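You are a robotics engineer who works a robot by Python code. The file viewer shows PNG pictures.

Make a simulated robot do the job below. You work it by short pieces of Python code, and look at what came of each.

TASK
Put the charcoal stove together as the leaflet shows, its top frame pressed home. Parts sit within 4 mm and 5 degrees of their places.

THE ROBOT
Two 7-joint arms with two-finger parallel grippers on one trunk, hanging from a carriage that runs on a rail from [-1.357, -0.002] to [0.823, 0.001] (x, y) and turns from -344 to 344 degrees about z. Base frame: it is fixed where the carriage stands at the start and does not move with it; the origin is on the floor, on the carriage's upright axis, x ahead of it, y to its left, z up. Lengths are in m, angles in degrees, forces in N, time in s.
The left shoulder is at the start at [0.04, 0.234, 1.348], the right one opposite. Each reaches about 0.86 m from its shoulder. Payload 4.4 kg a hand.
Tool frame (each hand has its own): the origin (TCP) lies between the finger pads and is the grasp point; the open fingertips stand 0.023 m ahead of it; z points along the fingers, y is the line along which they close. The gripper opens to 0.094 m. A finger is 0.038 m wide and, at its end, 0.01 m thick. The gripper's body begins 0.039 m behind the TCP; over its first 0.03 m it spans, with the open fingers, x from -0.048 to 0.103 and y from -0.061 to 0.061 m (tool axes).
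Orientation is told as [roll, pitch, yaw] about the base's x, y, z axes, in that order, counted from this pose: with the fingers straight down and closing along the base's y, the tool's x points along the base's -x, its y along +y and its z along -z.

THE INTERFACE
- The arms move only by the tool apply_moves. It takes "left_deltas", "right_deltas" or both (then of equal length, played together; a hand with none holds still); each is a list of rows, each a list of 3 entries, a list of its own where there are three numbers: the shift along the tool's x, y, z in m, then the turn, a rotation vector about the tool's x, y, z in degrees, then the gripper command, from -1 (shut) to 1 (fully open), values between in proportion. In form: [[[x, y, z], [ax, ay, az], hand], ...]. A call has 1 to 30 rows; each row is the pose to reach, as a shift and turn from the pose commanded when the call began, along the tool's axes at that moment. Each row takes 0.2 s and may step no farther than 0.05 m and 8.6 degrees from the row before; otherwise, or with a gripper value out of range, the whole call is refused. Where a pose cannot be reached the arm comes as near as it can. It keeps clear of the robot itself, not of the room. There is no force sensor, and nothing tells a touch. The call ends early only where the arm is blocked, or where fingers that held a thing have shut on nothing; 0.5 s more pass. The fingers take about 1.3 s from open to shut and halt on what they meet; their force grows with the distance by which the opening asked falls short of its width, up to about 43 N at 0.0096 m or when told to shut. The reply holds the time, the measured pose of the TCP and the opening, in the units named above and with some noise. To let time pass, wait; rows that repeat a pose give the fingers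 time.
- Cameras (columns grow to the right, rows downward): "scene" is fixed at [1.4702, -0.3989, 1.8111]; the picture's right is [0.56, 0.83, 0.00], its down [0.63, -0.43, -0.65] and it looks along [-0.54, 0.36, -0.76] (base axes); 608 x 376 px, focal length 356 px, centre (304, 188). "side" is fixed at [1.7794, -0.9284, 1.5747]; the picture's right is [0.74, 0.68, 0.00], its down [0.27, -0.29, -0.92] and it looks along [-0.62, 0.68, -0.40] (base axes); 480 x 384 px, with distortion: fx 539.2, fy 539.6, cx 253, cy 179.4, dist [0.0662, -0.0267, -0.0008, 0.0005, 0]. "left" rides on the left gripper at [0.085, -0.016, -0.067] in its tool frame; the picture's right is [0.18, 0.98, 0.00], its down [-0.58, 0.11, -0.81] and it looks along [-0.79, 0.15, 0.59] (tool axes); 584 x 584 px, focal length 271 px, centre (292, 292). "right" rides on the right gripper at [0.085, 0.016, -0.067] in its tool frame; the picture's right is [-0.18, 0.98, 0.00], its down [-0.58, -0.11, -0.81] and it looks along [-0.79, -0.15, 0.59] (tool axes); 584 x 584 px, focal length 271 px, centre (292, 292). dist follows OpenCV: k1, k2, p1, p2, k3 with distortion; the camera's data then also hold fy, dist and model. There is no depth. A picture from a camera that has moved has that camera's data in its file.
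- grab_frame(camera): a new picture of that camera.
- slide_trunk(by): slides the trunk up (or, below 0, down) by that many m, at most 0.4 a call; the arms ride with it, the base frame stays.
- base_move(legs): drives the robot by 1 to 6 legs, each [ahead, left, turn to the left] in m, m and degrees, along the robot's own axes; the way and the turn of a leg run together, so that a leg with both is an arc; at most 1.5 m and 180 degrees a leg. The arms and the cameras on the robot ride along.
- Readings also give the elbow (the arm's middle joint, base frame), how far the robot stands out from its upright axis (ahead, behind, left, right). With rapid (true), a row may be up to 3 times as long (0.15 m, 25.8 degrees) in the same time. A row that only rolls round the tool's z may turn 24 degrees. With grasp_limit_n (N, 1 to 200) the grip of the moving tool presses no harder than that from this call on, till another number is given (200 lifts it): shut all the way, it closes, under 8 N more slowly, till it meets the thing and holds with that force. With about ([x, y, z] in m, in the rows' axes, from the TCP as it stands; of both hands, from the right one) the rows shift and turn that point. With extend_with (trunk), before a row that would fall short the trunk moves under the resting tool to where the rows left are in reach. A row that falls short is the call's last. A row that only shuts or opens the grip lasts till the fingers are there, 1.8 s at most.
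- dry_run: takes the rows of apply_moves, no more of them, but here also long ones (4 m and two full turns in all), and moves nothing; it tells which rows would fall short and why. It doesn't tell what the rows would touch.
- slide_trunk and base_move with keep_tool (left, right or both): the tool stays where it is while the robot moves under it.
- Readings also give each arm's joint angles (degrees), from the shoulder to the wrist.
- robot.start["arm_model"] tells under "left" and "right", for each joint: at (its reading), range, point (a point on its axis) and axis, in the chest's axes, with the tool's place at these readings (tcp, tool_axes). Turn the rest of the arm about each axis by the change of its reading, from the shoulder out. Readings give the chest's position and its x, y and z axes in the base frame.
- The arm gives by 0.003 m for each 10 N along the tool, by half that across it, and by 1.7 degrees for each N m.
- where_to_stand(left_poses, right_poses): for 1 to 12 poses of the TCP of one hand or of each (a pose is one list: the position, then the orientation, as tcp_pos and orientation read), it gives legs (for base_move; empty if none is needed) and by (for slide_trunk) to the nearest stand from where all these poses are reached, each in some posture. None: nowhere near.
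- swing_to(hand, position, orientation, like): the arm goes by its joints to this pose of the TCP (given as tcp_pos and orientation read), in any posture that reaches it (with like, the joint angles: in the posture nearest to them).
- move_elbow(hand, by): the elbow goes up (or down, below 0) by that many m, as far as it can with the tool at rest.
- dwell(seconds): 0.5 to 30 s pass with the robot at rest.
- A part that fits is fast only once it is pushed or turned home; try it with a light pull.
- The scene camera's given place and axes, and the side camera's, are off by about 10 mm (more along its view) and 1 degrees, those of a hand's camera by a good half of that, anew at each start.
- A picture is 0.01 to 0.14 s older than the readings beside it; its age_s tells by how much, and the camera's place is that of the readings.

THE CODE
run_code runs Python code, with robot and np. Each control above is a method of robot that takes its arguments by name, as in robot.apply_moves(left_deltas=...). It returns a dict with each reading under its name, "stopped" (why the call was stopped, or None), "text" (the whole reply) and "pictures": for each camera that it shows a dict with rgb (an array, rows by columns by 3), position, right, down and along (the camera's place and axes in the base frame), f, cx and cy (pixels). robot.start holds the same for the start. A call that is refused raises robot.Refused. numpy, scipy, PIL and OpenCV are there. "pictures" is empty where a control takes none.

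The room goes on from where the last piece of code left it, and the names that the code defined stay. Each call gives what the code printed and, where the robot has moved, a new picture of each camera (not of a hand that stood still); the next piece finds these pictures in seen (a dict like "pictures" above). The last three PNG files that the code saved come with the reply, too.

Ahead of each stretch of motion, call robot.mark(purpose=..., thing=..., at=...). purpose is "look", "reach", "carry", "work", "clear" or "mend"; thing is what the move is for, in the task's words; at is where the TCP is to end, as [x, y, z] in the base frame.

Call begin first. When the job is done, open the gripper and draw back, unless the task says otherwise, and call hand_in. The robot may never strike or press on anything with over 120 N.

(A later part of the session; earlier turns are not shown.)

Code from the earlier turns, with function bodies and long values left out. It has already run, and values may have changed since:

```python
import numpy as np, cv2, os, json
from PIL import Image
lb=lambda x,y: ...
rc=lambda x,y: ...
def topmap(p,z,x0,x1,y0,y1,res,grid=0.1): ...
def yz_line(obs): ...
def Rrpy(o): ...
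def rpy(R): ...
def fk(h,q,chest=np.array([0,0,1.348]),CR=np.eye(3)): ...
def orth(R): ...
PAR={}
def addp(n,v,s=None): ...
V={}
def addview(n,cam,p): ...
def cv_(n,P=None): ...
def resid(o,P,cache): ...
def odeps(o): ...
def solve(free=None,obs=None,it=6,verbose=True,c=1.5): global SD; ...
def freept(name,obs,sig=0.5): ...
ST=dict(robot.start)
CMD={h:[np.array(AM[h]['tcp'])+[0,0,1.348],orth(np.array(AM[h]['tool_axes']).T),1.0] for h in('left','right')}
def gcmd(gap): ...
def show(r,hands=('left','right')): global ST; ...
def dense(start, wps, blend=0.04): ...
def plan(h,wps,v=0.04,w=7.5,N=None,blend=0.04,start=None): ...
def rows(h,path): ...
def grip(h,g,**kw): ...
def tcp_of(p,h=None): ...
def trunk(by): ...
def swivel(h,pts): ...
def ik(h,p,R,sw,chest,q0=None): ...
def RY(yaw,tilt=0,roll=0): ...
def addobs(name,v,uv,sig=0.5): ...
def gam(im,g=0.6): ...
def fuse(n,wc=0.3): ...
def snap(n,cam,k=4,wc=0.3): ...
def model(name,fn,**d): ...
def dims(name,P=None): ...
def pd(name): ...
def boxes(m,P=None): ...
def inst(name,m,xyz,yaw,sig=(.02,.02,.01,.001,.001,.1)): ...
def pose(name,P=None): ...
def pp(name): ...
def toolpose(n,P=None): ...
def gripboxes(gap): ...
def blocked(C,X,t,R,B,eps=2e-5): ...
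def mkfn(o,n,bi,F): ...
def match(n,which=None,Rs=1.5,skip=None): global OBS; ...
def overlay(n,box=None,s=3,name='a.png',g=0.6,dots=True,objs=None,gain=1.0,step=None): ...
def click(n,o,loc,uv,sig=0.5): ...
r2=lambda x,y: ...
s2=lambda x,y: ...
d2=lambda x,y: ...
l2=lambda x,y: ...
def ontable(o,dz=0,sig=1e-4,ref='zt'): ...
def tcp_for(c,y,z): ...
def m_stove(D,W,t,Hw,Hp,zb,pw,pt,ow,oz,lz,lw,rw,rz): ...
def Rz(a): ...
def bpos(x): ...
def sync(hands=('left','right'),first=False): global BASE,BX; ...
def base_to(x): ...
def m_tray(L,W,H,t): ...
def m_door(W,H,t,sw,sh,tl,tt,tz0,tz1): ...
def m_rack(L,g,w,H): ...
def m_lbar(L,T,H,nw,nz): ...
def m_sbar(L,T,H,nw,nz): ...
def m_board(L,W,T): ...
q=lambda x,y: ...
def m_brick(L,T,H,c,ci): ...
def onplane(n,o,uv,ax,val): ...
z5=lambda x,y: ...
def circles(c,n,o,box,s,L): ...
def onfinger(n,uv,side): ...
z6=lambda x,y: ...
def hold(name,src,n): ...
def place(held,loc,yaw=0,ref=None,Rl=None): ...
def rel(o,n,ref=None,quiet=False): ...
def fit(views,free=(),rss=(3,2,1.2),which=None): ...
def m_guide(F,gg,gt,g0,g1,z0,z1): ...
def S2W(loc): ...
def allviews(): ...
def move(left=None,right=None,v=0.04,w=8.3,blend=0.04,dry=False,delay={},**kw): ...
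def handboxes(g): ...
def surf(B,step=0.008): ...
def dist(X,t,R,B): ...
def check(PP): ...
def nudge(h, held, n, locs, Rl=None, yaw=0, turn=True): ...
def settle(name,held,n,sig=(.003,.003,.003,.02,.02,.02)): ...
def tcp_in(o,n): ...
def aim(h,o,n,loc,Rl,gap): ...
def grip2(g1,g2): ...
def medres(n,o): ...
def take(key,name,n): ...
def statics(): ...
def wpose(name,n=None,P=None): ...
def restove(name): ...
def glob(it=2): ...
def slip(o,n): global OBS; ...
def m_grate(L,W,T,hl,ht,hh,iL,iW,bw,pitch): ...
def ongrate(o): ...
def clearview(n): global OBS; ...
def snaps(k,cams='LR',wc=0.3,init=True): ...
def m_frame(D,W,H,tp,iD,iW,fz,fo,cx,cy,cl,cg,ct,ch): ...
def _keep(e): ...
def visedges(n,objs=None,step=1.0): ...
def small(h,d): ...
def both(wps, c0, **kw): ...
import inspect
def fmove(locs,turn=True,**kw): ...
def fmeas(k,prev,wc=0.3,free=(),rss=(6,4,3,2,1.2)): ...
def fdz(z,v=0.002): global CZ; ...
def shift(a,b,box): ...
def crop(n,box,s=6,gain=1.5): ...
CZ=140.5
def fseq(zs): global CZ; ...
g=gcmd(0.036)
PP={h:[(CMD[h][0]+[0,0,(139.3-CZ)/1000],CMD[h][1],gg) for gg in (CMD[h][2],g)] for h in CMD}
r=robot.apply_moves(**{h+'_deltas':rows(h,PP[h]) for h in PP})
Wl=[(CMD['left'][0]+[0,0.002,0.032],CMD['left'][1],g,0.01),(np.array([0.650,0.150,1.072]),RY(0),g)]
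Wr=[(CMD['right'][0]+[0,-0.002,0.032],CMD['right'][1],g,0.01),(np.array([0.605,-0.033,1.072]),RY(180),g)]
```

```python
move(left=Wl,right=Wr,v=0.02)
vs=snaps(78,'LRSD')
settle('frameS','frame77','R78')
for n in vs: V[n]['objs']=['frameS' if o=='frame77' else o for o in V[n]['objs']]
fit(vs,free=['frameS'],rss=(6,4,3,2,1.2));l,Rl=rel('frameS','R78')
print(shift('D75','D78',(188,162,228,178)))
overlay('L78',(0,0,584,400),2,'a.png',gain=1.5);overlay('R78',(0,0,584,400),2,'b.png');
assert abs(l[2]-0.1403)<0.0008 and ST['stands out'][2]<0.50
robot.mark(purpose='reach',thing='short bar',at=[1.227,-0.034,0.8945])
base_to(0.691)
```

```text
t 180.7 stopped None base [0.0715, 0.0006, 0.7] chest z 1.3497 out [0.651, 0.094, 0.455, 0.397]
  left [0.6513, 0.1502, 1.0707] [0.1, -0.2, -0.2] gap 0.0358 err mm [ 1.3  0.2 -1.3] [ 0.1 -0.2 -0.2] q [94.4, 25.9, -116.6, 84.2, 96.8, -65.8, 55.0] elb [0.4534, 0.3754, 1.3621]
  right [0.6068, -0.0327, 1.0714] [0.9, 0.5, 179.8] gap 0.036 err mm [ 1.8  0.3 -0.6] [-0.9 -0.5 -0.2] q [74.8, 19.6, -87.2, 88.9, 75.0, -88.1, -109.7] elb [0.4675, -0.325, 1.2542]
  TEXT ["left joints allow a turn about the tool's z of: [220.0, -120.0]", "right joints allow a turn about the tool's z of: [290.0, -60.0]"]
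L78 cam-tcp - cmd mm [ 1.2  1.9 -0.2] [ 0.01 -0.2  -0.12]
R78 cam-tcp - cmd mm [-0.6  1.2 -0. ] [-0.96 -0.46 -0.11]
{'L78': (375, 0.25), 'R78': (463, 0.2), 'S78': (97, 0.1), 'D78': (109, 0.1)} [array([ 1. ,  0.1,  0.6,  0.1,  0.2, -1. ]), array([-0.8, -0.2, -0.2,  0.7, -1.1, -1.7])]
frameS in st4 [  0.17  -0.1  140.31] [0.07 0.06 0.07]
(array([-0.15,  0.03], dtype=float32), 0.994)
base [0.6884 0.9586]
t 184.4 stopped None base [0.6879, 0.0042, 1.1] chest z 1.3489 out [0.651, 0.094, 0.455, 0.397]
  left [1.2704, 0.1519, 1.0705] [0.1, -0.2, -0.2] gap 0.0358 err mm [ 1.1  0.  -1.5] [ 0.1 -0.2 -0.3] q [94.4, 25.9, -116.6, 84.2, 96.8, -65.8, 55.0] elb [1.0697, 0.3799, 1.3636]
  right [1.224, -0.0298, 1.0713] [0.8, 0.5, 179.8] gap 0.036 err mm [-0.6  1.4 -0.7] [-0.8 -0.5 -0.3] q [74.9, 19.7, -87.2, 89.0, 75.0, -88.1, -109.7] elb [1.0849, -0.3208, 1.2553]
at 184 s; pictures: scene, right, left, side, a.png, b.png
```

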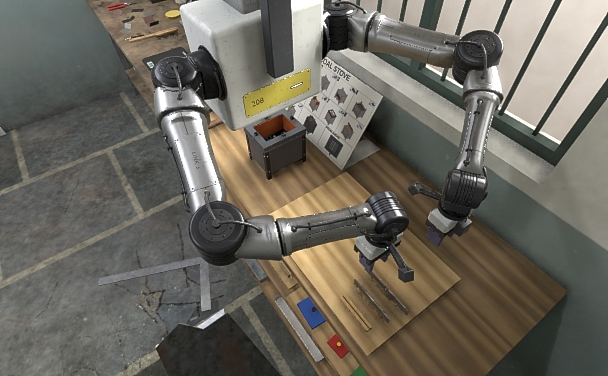

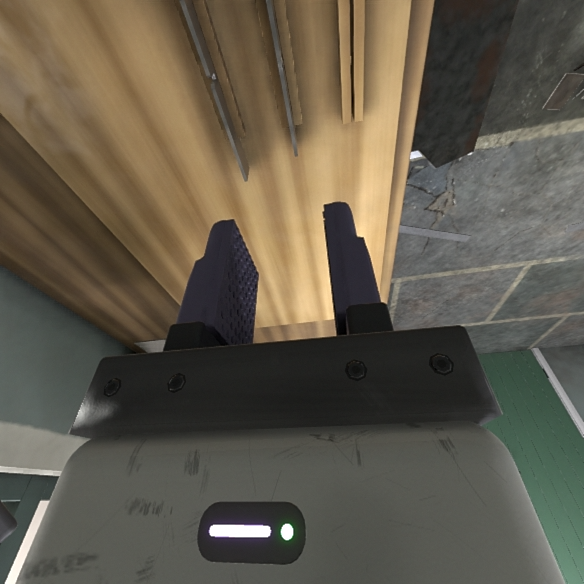

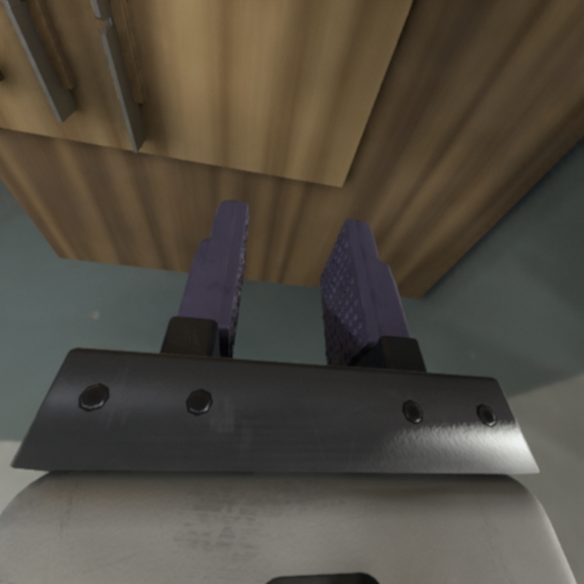

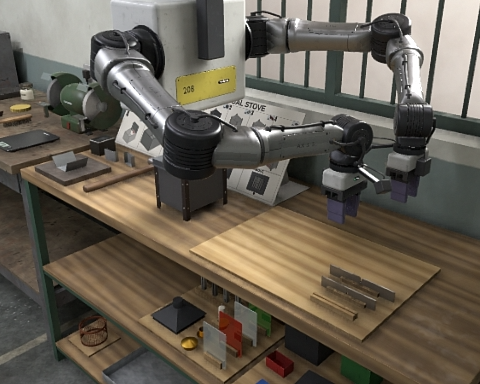

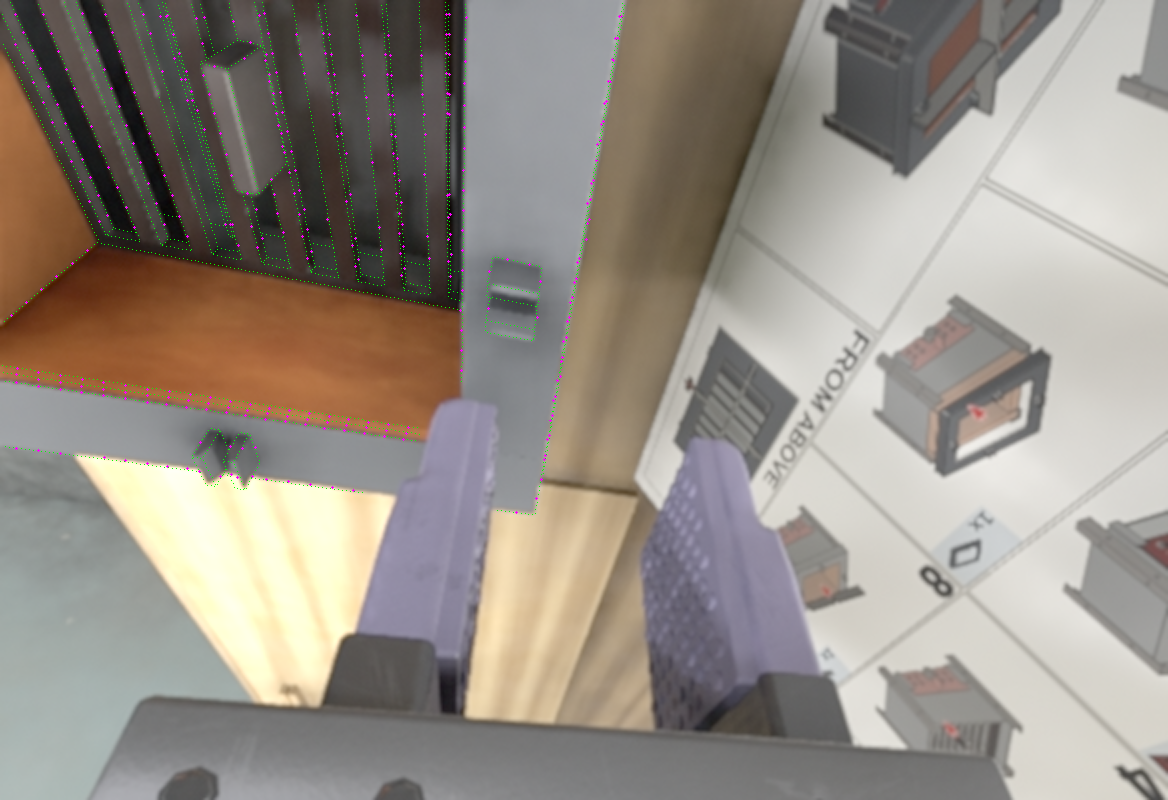

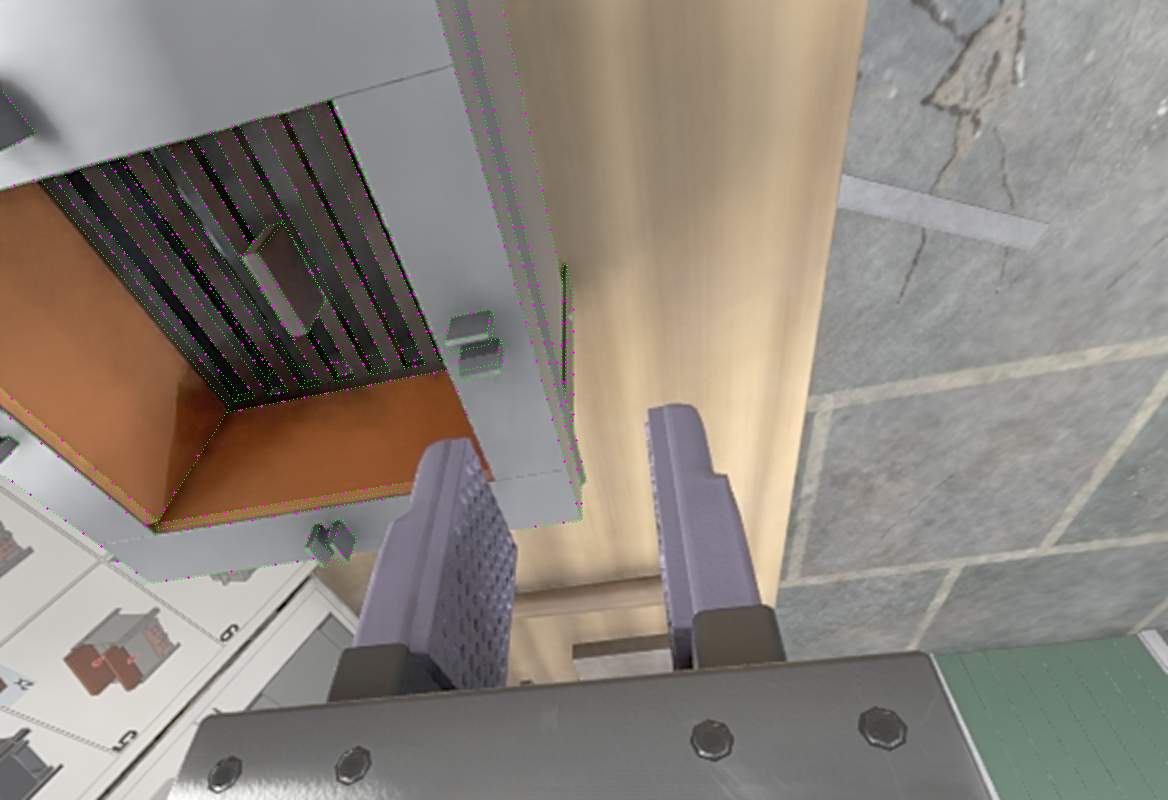

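```python
vs=snaps(79,'LRSD');fit(vs,free=['lbar0','sbar0'],rss=(4,3,2,1.2));pp('lbar0');pp('sbar0')
W=aim('right','sbar0','R79',(-27,0,62),RY(180),0.022)
W=(W[0],RY(180.1)@toolpose('R79')[1].T@CMD['right'][1],W[2])
check(move(right=[W],dry=True))
move(right=[W])
vs=snaps(80,'R');fit(vs,free=['lbar0','sbar0'],rss=(6,4,3,2,1.2));pp('lbar0');pp('sbar0');tcp_in('sbar0','R80')
overlay('R80',(60,0,400,340),3,'a.png',gain=1.2);overlay('R80',(60,0,400,340),3,'b.png',gain=1.2,objs=[]);
```

```text
L79 cam-tcp - cmd mm [-1.1 -0.  -1.5] [-0.02 -0.25 -0.2 ]
R79 cam-tcp - cmd mm [-2.   0.3  0.3] [-0.88 -0.4  -0.18]
{'L79': (89, 0.18), 'R79': (237, 0.18), 'S79': (93, 0.17), 'D79': (82, 0.1)} [array([ 0.2,  0. , -0.4,  0.4,  0.5, -0.8]), array([ 0.2,  0. , -0.2,  0. ,  0.5, -0.2])]
lbar0 [1.253  0.0206 0.8585] [-0.24  0.03 -0.  ] sd [0.05 0.05 0.03] [0.13 0.03 0.02]
sbar0 [ 1.2529 -0.0343  0.8585] [-0.12 -0.09  0.1 ] sd [0.06 0.07 0.03] [0.16 0.04 0.03]
7 rows; dry: every row is in reach
near: {'right/sbar0': (15.2, 6), 'right/srack0': (29.7, 6)} of 7
t 186.8 stopped None base [0.6883, 0.0042, 1.1] chest z 1.3489 out [0.654, 0.094, 0.455, 0.376]
  right [1.2272, -0.0352, 0.9195] [0.1, 0.2, -179.6] gap 0.0213 err mm [ 0.9 -2.1 -1.2] [-1.  -0.7 -0. ] q [62.8, 15.7, -91.7, 74.5, 66.3, -74.9, -117.1] elb [1.0621, -0.3015, 1.1808]
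  TEXT ["right joints allow a turn about the tool's z of: [330.0, -60.0]"]
R80 cam-tcp - cmd mm [-0.9 -2.3  1.5] [-0.99 -0.6  -0.08]
{'R80': (342, 0.25)} [array([ 0.4, -0.2, -0.5, -0.3,  0.3, -0.1])]
lbar0 [1.253  0.0207 0.8585] [-0.07  0.02  0.02] sd [0.04 0.05 0.03] [0.11 0.03 0.02]
sbar0 [ 1.2529 -0.0341  0.8585] [ 0.12 -0.09  0.07] sd [0.06 0.06 0.03] [0.15 0.03 0.02]
tcp in sbar0 [-25.9   -2.17  61.95] [   0.25    0.07 -179.82]
at 187 s; pictures: scene, right, side, a.png, b.png
```

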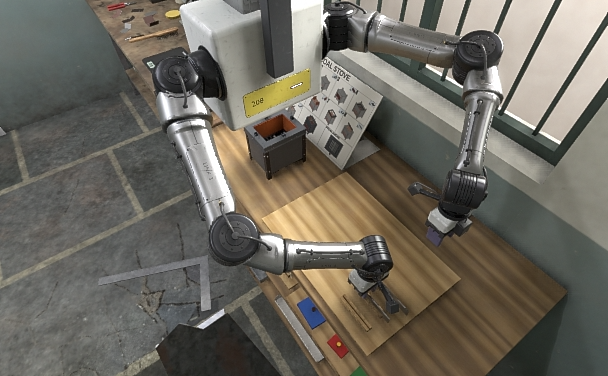

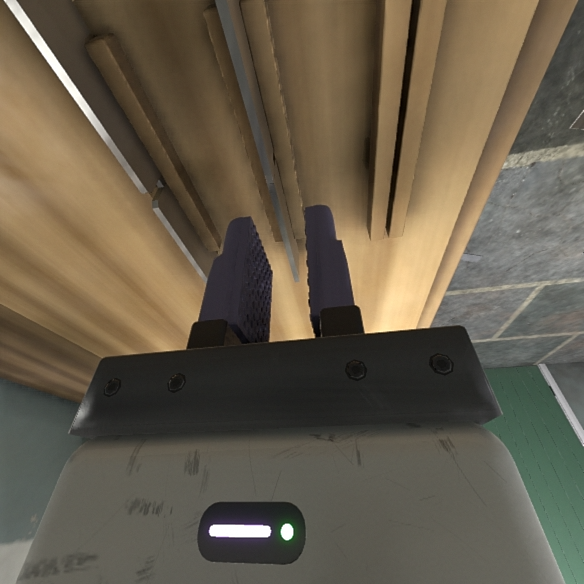

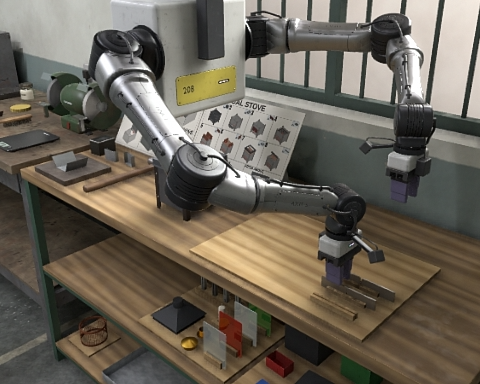

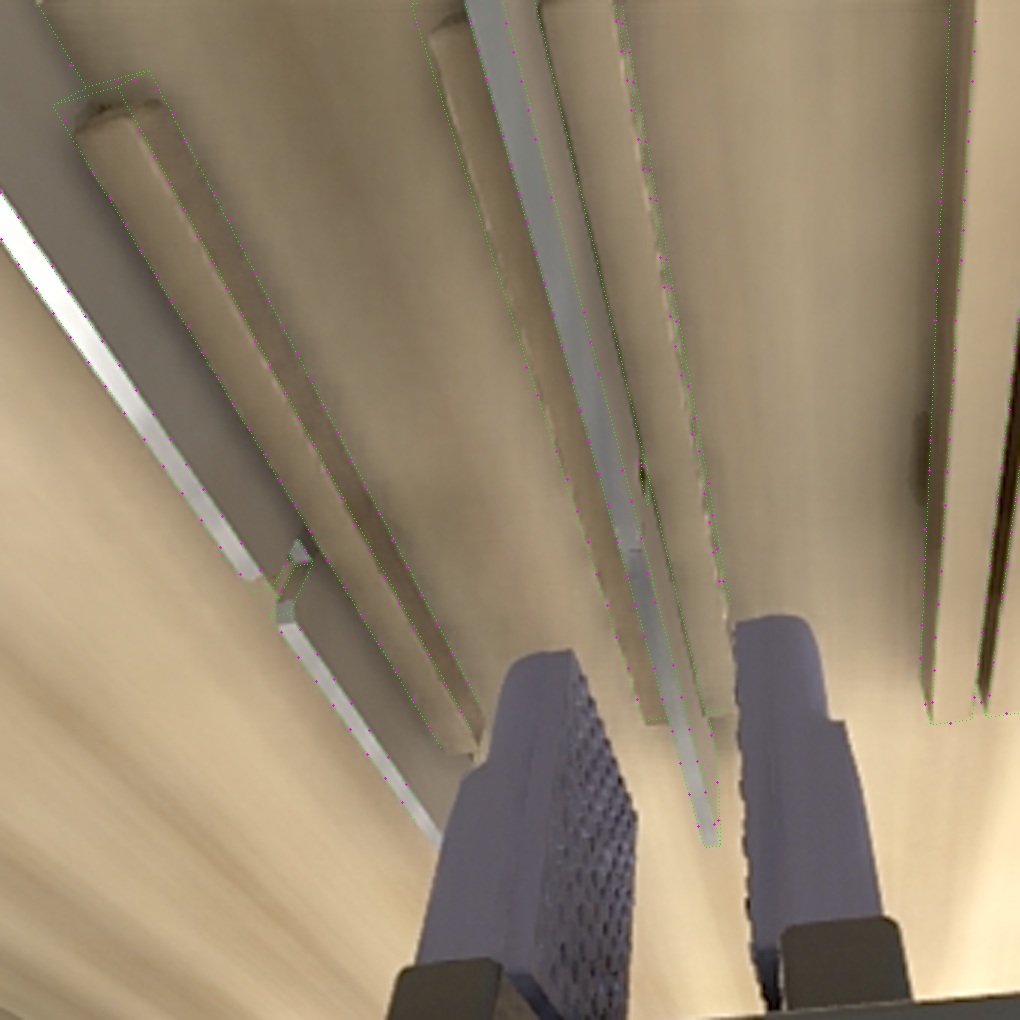

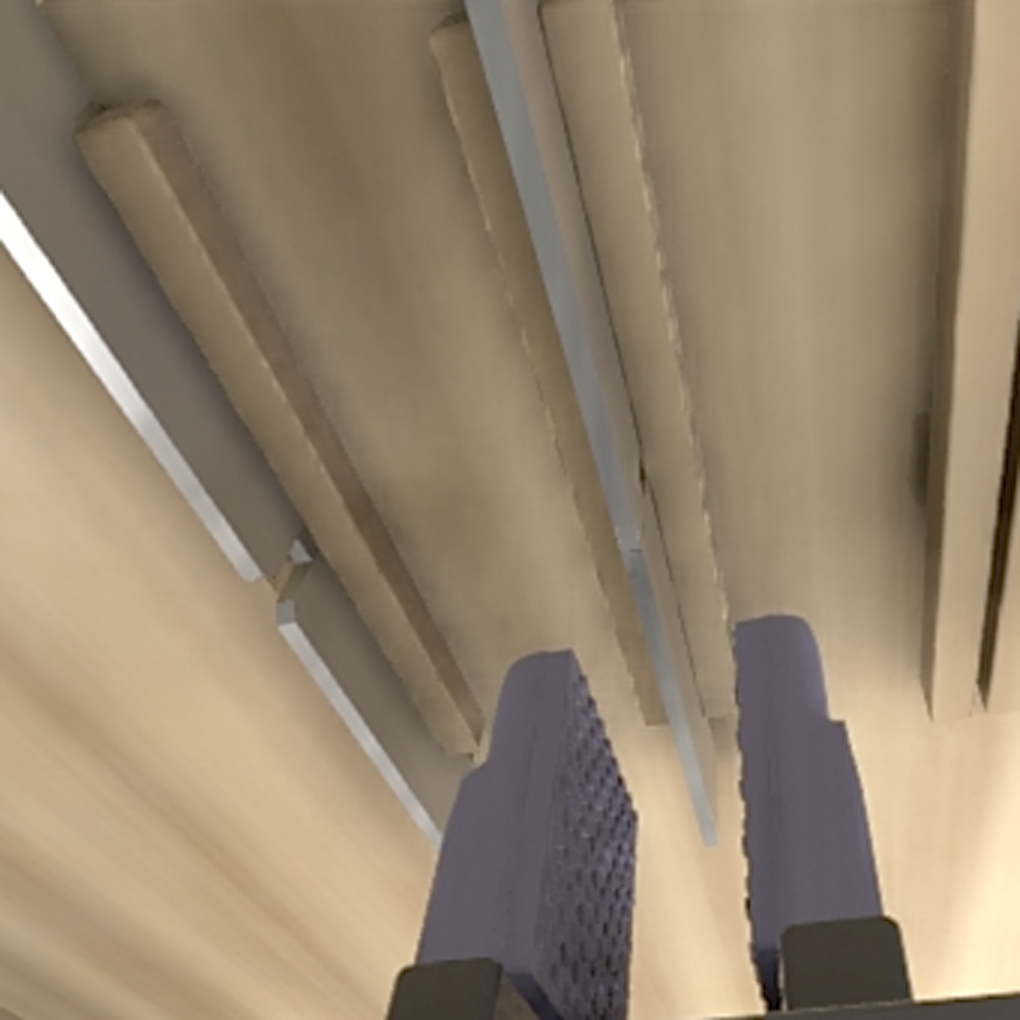

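```python
W=aim('right','sbar0','R80',(-27,0,35.5),RY(180),0.014)
move(right=[W],v=0.012)
vs=snaps(81,'R');fit(vs,rss=(6,4,3,2,1.2));tcp_in('sbar0','R81')
T,Q=toolpose('R81');t,R=pose('sbar0');l=R.T@(T-t)
assert abs(l[1])<0.0012
grip('right',-1)
vs=snaps(82,'RLSD',wc=0);settle('sbar1','sbar0','R82')
for n in vs: V[n]['objs']=['sbar1' if o=='sbar0' else o for o in V[n]['objs']]
fit(vs,free=['sbar1'],rss=(6,4,3,2,1.2));tcp_in('sbar1','R82');tcp_in('sbar0','R82')
overlay('R82',(60,0,400,340),3,'a.png',gain=1.2);
```

```text
t 188.1 stopped None base [0.6883, 0.0042, 1.1] chest z 1.3489 out [0.652, 0.094, 0.455, 0.37]
  right [1.2255, -0.0358, 0.8938] [-0.4, 0.0, -179.9] gap 0.014 err mm [ 0.3 -4.9 -0.4] [-0.7 -0.5 -0.2] q [60.6, 14.6, -91.9, 71.1, 65.4, -72.2, -118.4] elb [1.0586, -0.2945, 1.1667]
  TEXT ["right joints allow a turn about the tool's z of: [330.0, -50.0]"]
R81 cam-tcp - cmd mm [-0.6 -3.3  2. ] [-0.63 -0.66 -0.32]
{'R81': (334, 0.28)} [array([ 0.8, -0.6, -0.7,  0.1, -0.3, -0.1])]
tcp in sbar0 [-26.88  -1.88  35.8 ] [ -0.35   0.   179.78]
Traceback (most recent call last):
  File "code89", line 6, in <module>
    assert abs(l[1])<0.0012
           ^^^^^^^^^^^^^^^^
AssertionError
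at 188 s; pictures: scene, right, side
```

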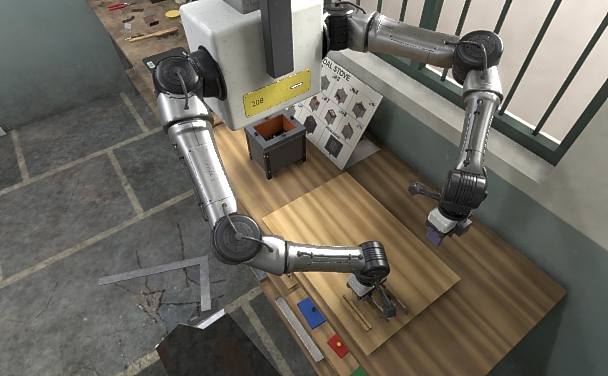

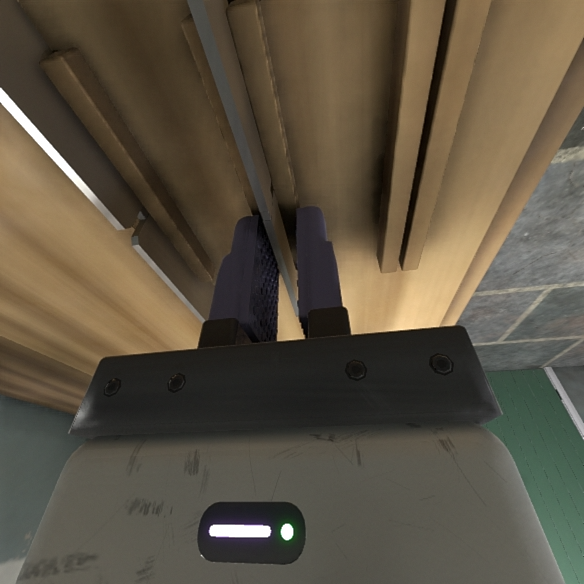

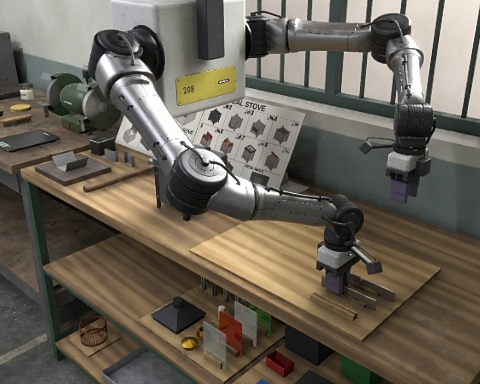

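```python
p=CMD['right'][0]+[0,0.0017,0];Q=CMD['right'][1]
PP=[(p,Q,CMD['right'][2]),(p,Q,-1.0)]
r=robot.apply_moves(right_deltas=rows('right',PP));CMD['right']=list(PP[-1]);show(r,('right',))
vs=snaps(82,'RLSD',wc=0);settle('sbar1','sbar0','R82')
for n in vs: V[n]['objs']=['sbar1' if o=='sbar0' else o for o in V[n]['objs']]
fit(vs,free=['sbar1'],rss=(6,4,3,2,1.2));tcp_in('sbar1','R82');tcp_in('sbar0','R82')
overlay('R82',(60,0,400,340),3,'a.png',gain=1.2);
```

```text
t 189.0 stopped None base [0.6883, 0.0042, 1.1] chest z 1.3489 out [0.653, 0.094, 0.455, 0.367]
  right [1.2258, -0.033, 0.8939] [-0.4, 0.0, -179.9] gap 0.0021 err mm [ 0.6 -3.8 -0.3] [-0.7 -0.5 -0.2] q [60.6, 14.3, -91.9, 70.8, 65.3, -72.2, -118.4] elb [1.0544, -0.2897, 1.1664]
  TEXT ["right joints allow a turn about the tool's z of: [330.0, -50.0]"]
R82 cam-tcp - cmd mm [-0.1 -3.9  2.2] [-0.78 -0.62 -0.23]
L82 cam-tcp - cmd mm [-0.9 -0.5 -1.6] [-0.03 -0.24 -0.21]
{'R82': (153, 0.45), 'L82': (45, 0.08), 'S82': (64, 0.1), 'D82': (51, 0.3)} [array([ 0.4, -0.9, -0.9,  0.6, -0. ,  0.8]), array([ 0.1, -0.1, -0.2,  0.2,  0.3, -0.2])]
tcp in sbar1 [-27.01   0.04  36.52] [  0.47  -0.19 179.58]
tcp in sbar0 [-25.94  -1.23  35.75] [ -0.22   0.02 179.81]
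at 189 s; pictures: scene, right, side, a.png
```

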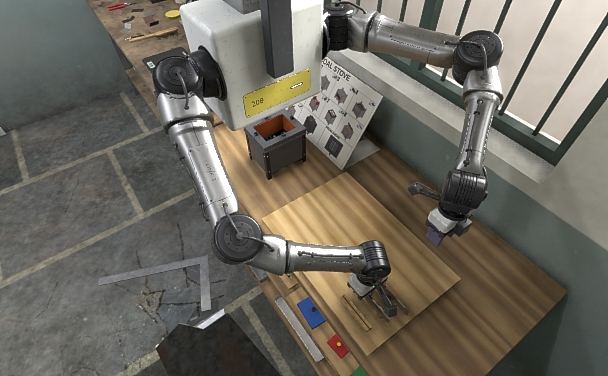

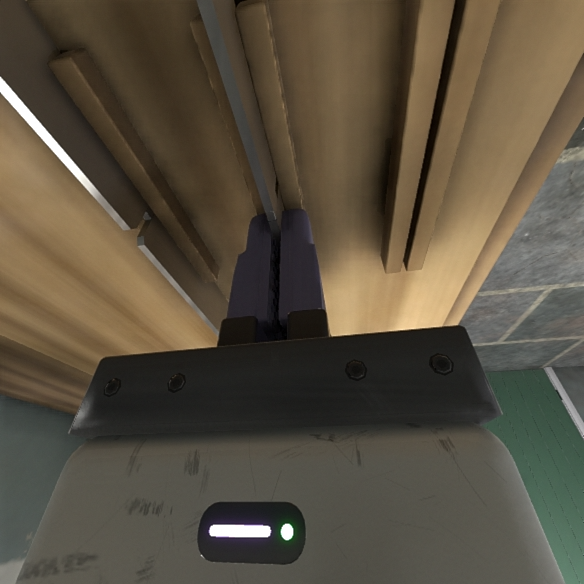

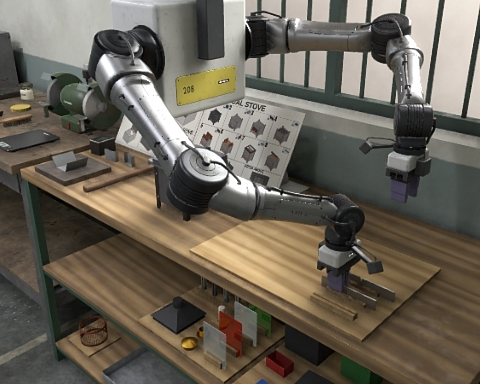

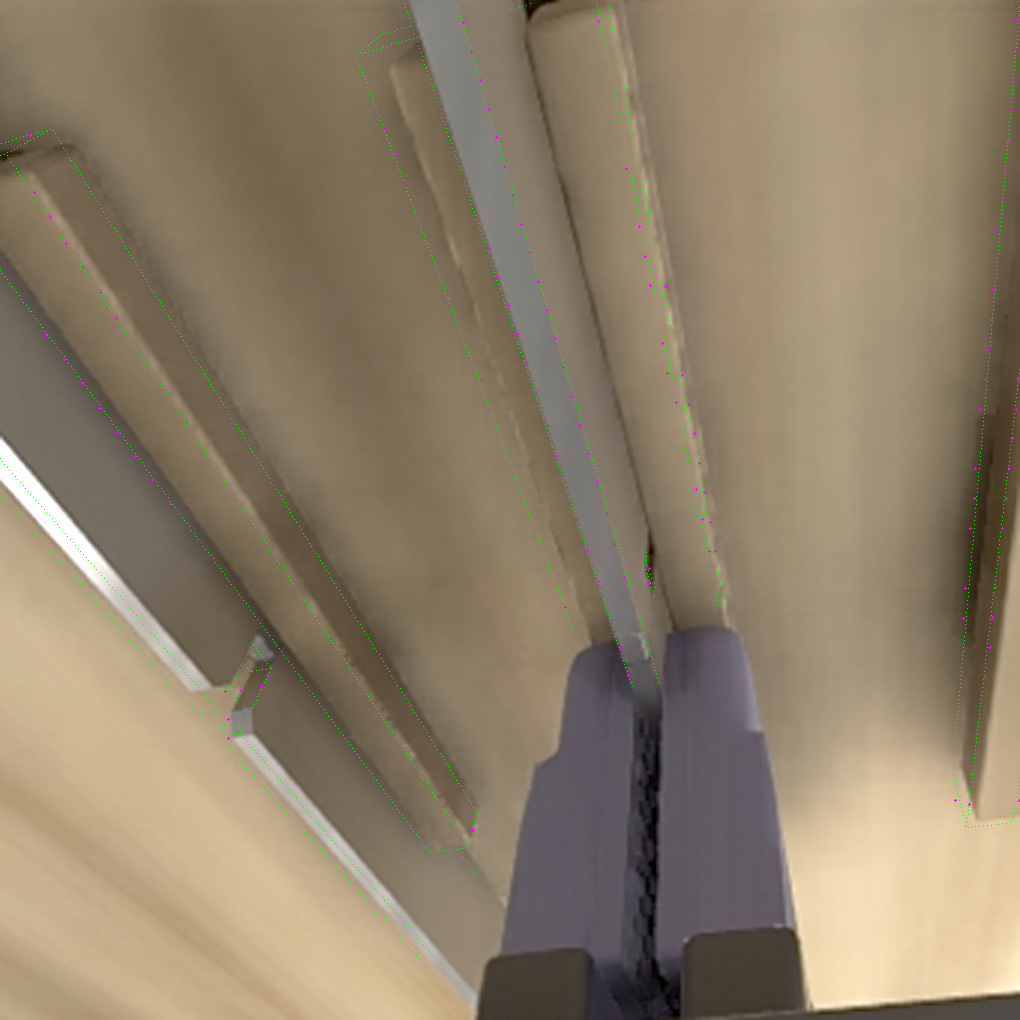

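```python
clearview('R82');PAR['v_R82'][:3]+=V['R82']['Rn'].T@np.array([-0.0008,0.0016,0]);PAR['sbar1'][:]=PAR['sbar0']
match('R82',Rs=5);solve(free=['v_R82','sbar1'],c=50,verbose=False)
fit(vs,free=['sbar1'],rss=(4,3,2,1.2));tcp_in('sbar1','R82');tcp_in('sbar0','R82')
take('sbar','sbarH','R82');print(PAR['sbarH'])
robot.mark(purpose='reach',thing='long bar',at=[1.282,0.021,0.894])
Wr=[(CMD['right'][0]+[0,-0.001,0.045],CMD['right'][1],-1,0.02),(np.array([1.222,-0.135,1.087]),CMD['right'][1],-1)]
W=aim('left','lbar0','L82',(29,0,62),RY(0),0.022);Wl=[W]
res=check(move(left=Wl,right=Wr,delay={'left':3},dry=True))
move(left=Wl,right=Wr,delay={'left':3})
vs=snaps(83,'LRSD');fit(vs,free=['lbar0'],rss=(8,6,4,3,2,1.2));pp('lbar0');tcp_in('lbar0','L83')
overlay('L83',(140,0,480,340),3,'a.png',gain=1.5);overlay('R83',(60,0,400,340),3,'b.png',gain=1.2);
```

```text
{'R82': (324, 0.26), 'L82': (44, 0.08), 'S82': (64, 0.1), 'D82': (54, 0.3)} [array([-1. , -0.5, -0.4, -0.1, -0.8,  1. ]), array([ 0.1, -0.1, -0.2,  0.2,  0.3, -0.2])]
tcp in sbar1 [-26.34  -0.39  37.68] [  0.06  -0.1  179.64]
tcp in sbar0 [-26.4    0.37  35.86] [ -0.24  -0.02 179.77]
[-0.0264  0.     -0.0376  0.0011 -0.0017 -3.1353]
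11 rows; dry: every row is in reach
near: {'right/srack0': (12.8, 0), 'right/bench': (21.8, 0), 'sbarH/srack0': (-2.0, 0), 'sbarH/bench': (6.8, 0), 'left/lbar0': (16.3, 10)} of 11
t 191.7 stopped None base [0.6883, 0.0042, 1.1] chest z 1.3486 out [0.648, 0.094, 0.308, 0.492]
  left [1.2816, 0.024, 0.9206] [-0.2, -0.1, -0.1] gap 0.0228 err mm [ 0.5  1.  -1.4] [-0.1 -0.3 -0.5] q [75.8, 2.7, -116.2, 54.3, 93.8, -59.9, 52.9] elb [1.0839, 0.2292, 1.2424]
  right [1.2211, -0.1357, 1.0878] [-0.5, -0.1, -179.9] gap 0.0021 err mm [-0.9 -0.7  0.8] [-0.6 -0.4 -0.2] q [75.1, 34.7, -85.0, 98.1, 77.5, -87.8, -116.0] elb [1.0501, -0.4159, 1.2669]
  TEXT ["left joints allow a turn about the tool's z of: [220.0, -120.0]", "right joints allow a turn about the tool's z of: [300.0, -50.0]"]
L83 cam-tcp - cmd mm [-2.3  1.3 -1.8] [-0.19 -0.37 -0.42]
R83 cam-tcp - cmd mm [-2.7  0.3  2.1] [-0.73 -0.56 -0.26]
{'L83': (217, 0.24), 'R83': (146, 0.31), 'S83': (60, 0.17), 'D83': (77, 0.2)} [array([-0.2,  0.1,  0.4,  0.1, -0.3, -0.1]), array([-0.8, -0.3, -0.5,  0.8, -0.4, -0.6])]
lbar0 [1.253  0.0207 0.8585] [-0.04  0.01  0.02] sd [0.03 0.03 0.02] [0.08 0.02 0.02]
tcp in lbar0 [28.44  1.2  62.35] [-0.2  -0.13 -0.25]
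at 192 s; pictures: scene, right, left, side, a.png, b.png
```

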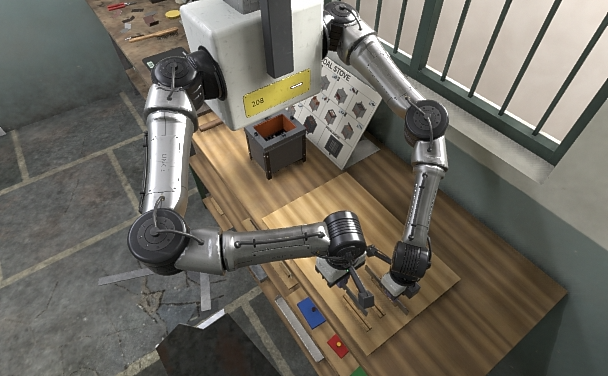

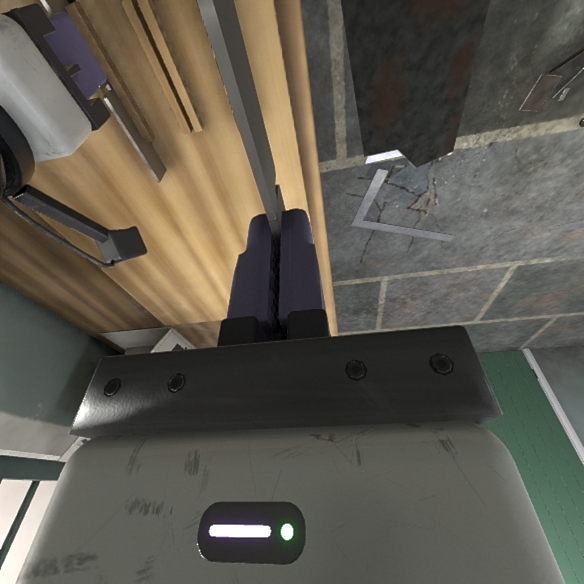

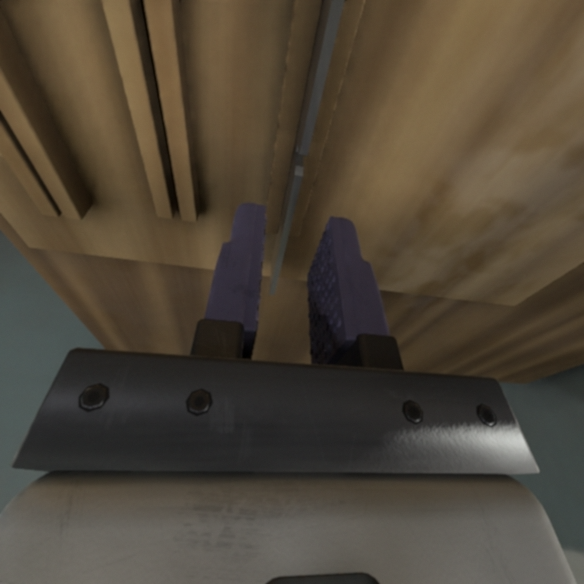

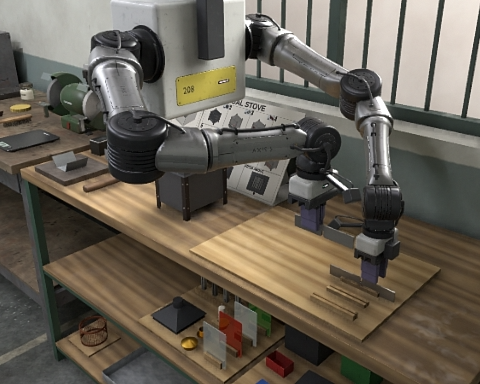

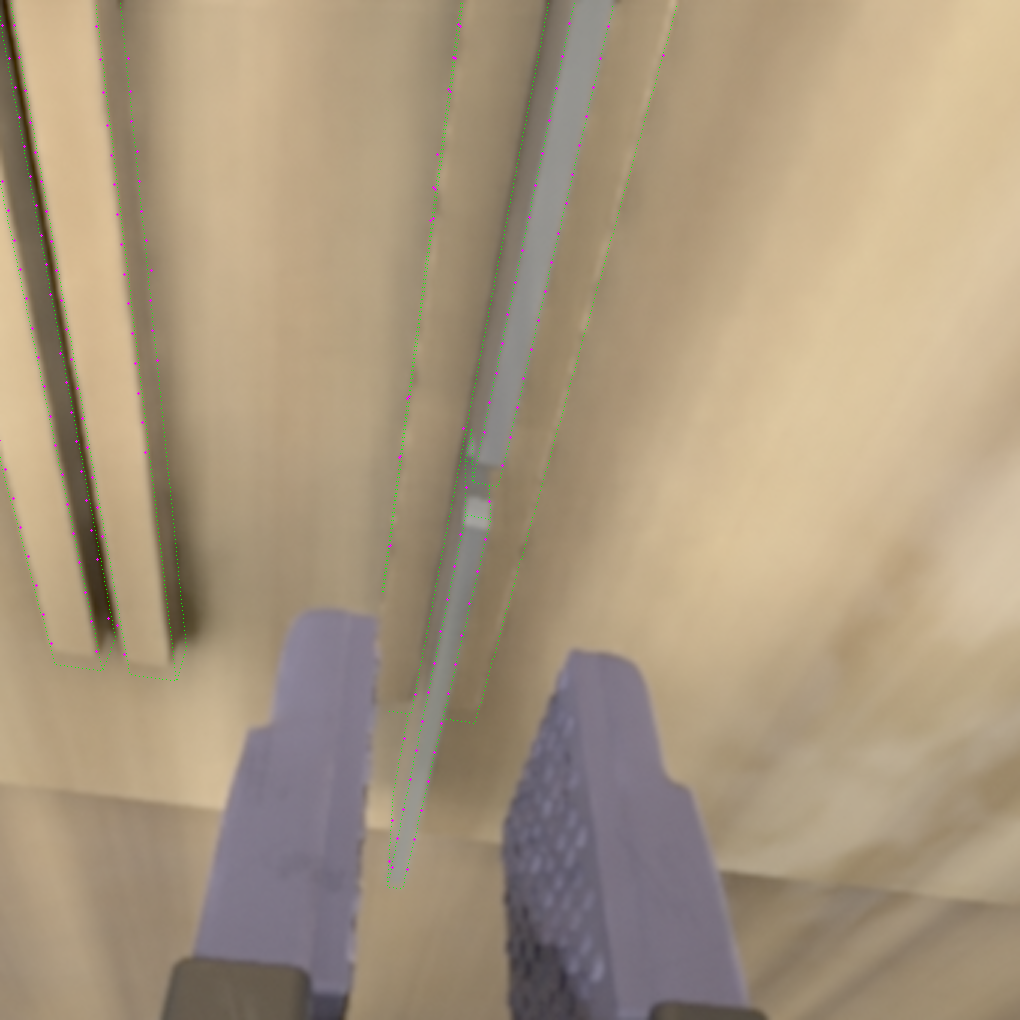

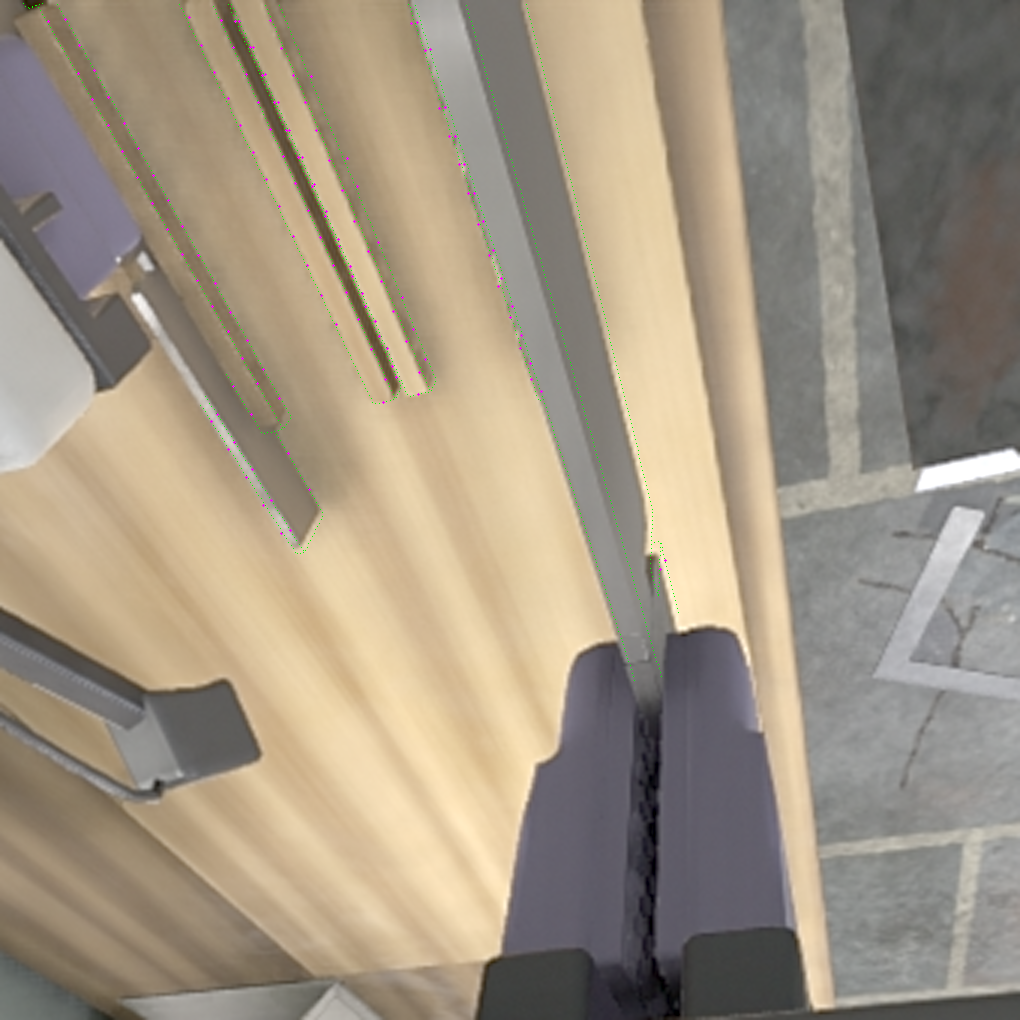

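```python
PAR['sbarH'][2]=-0.0358
W=aim('left','lbar0','L83',(29,0,35.5),RY(0),0.014)
move(left=[W],v=0.012)
vs=snaps(84,'L');fit(vs,rss=(8,6,4,3,2,1.2));tcp_in('lbar0','L84')
overlay('L84',(140,0,480,340),3,'b.png',gain=1.5)
T,Q=toolpose('L84');t,R=pose('lbar0');l=R.T@(T-t)
assert abs(l[1])<0.003
p=CMD['left'][0]+[0,-l[1] if abs(l[1])>0.0009 else 0,0];Q=CMD['left'][1]
PP=([(p,Q,CMD['left'][2])] if abs(l[1])>0.0009 else [])+[(p,Q,-1.0)]
r=robot.apply_moves(left_deltas=rows('left',PP));CMD['left']=list(PP[-1]);show(r,('left',))
vs=snaps(85,'RLSD',wc=0)
fit(vs,rss=(8,6,4,3,2,1.2));tcp_in('lbar0','L85')
overlay('L85',(140,0,480,340),3,'a.png',gain=1.5);
```

```text
t 193.4 stopped None base [0.6883, 0.0042, 1.1] chest z 1.3486 out [0.651, 0.094, 0.302, 0.492]
  left [1.2823, 0.0216, 0.8927] [0.1, 0.4, 0.4] gap 0.0129 err mm [ 0.7 -0.2 -2.5] [-0.   0.  -0.2] q [72.1, 0.3, -115.5, 47.6, 93.7, -59.5, 49.9] elb [1.0759, 0.2181, 1.2217]
  TEXT ["left joints allow a turn about the tool's z of: [220.0, -120.0]"]
L84 cam-tcp - cmd mm [-0.3 -0.2 -1.2] [-0.1   0.03 -0.09]
{'L84': (215, 0.31)} [array([ 0.2,  0.5,  0.9, -0.7,  0.1, -0.5])]
tcp in lbar0 [30.02 -0.27 35.25] [0.07 0.34 0.34]
t 194.5 stopped None base [0.6883, 0.0042, 1.1] chest z 1.3486 out [0.651, 0.094, 0.302, 0.492]
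  left [1.2822, 0.0218, 0.8928] [0.1, 0.3, 0.4] gap 0.0021 err mm [ 0.6  0.  -2.4] [-0.  -0.1 -0.2] q [72.1, 0.3, -115.6, 47.7, 93.6, -59.6, 49.9] elb [1.0759, 0.2181, 1.2217]
  TEXT ["left joints allow a turn about the tool's z of: [220.0, -120.0]"]
R85 cam-tcp - cmd mm [-2.5  0.5  2. ] [-0.73 -0.57 -0.27]
L85 cam-tcp - cmd mm [-0.5  0.  -1.1] [-0.05  0.03 -0.19]
{'R85': (131, 0.5), 'L85': (148, 0.48), 'S85': (60, 0.14), 'D85': (75, 0.1)} [array([-1.1, -0.1, -0.7,  0.6, -0.8, -0.9]), array([ 0.9,  1.4,  0.3, -0.2,  0.6,  0.2])]
tcp in lbar0 [29.85  0.07 35.63] [0.17 0.34 0.26]
at 195 s; pictures: scene, left, side, b.png, a.png
```

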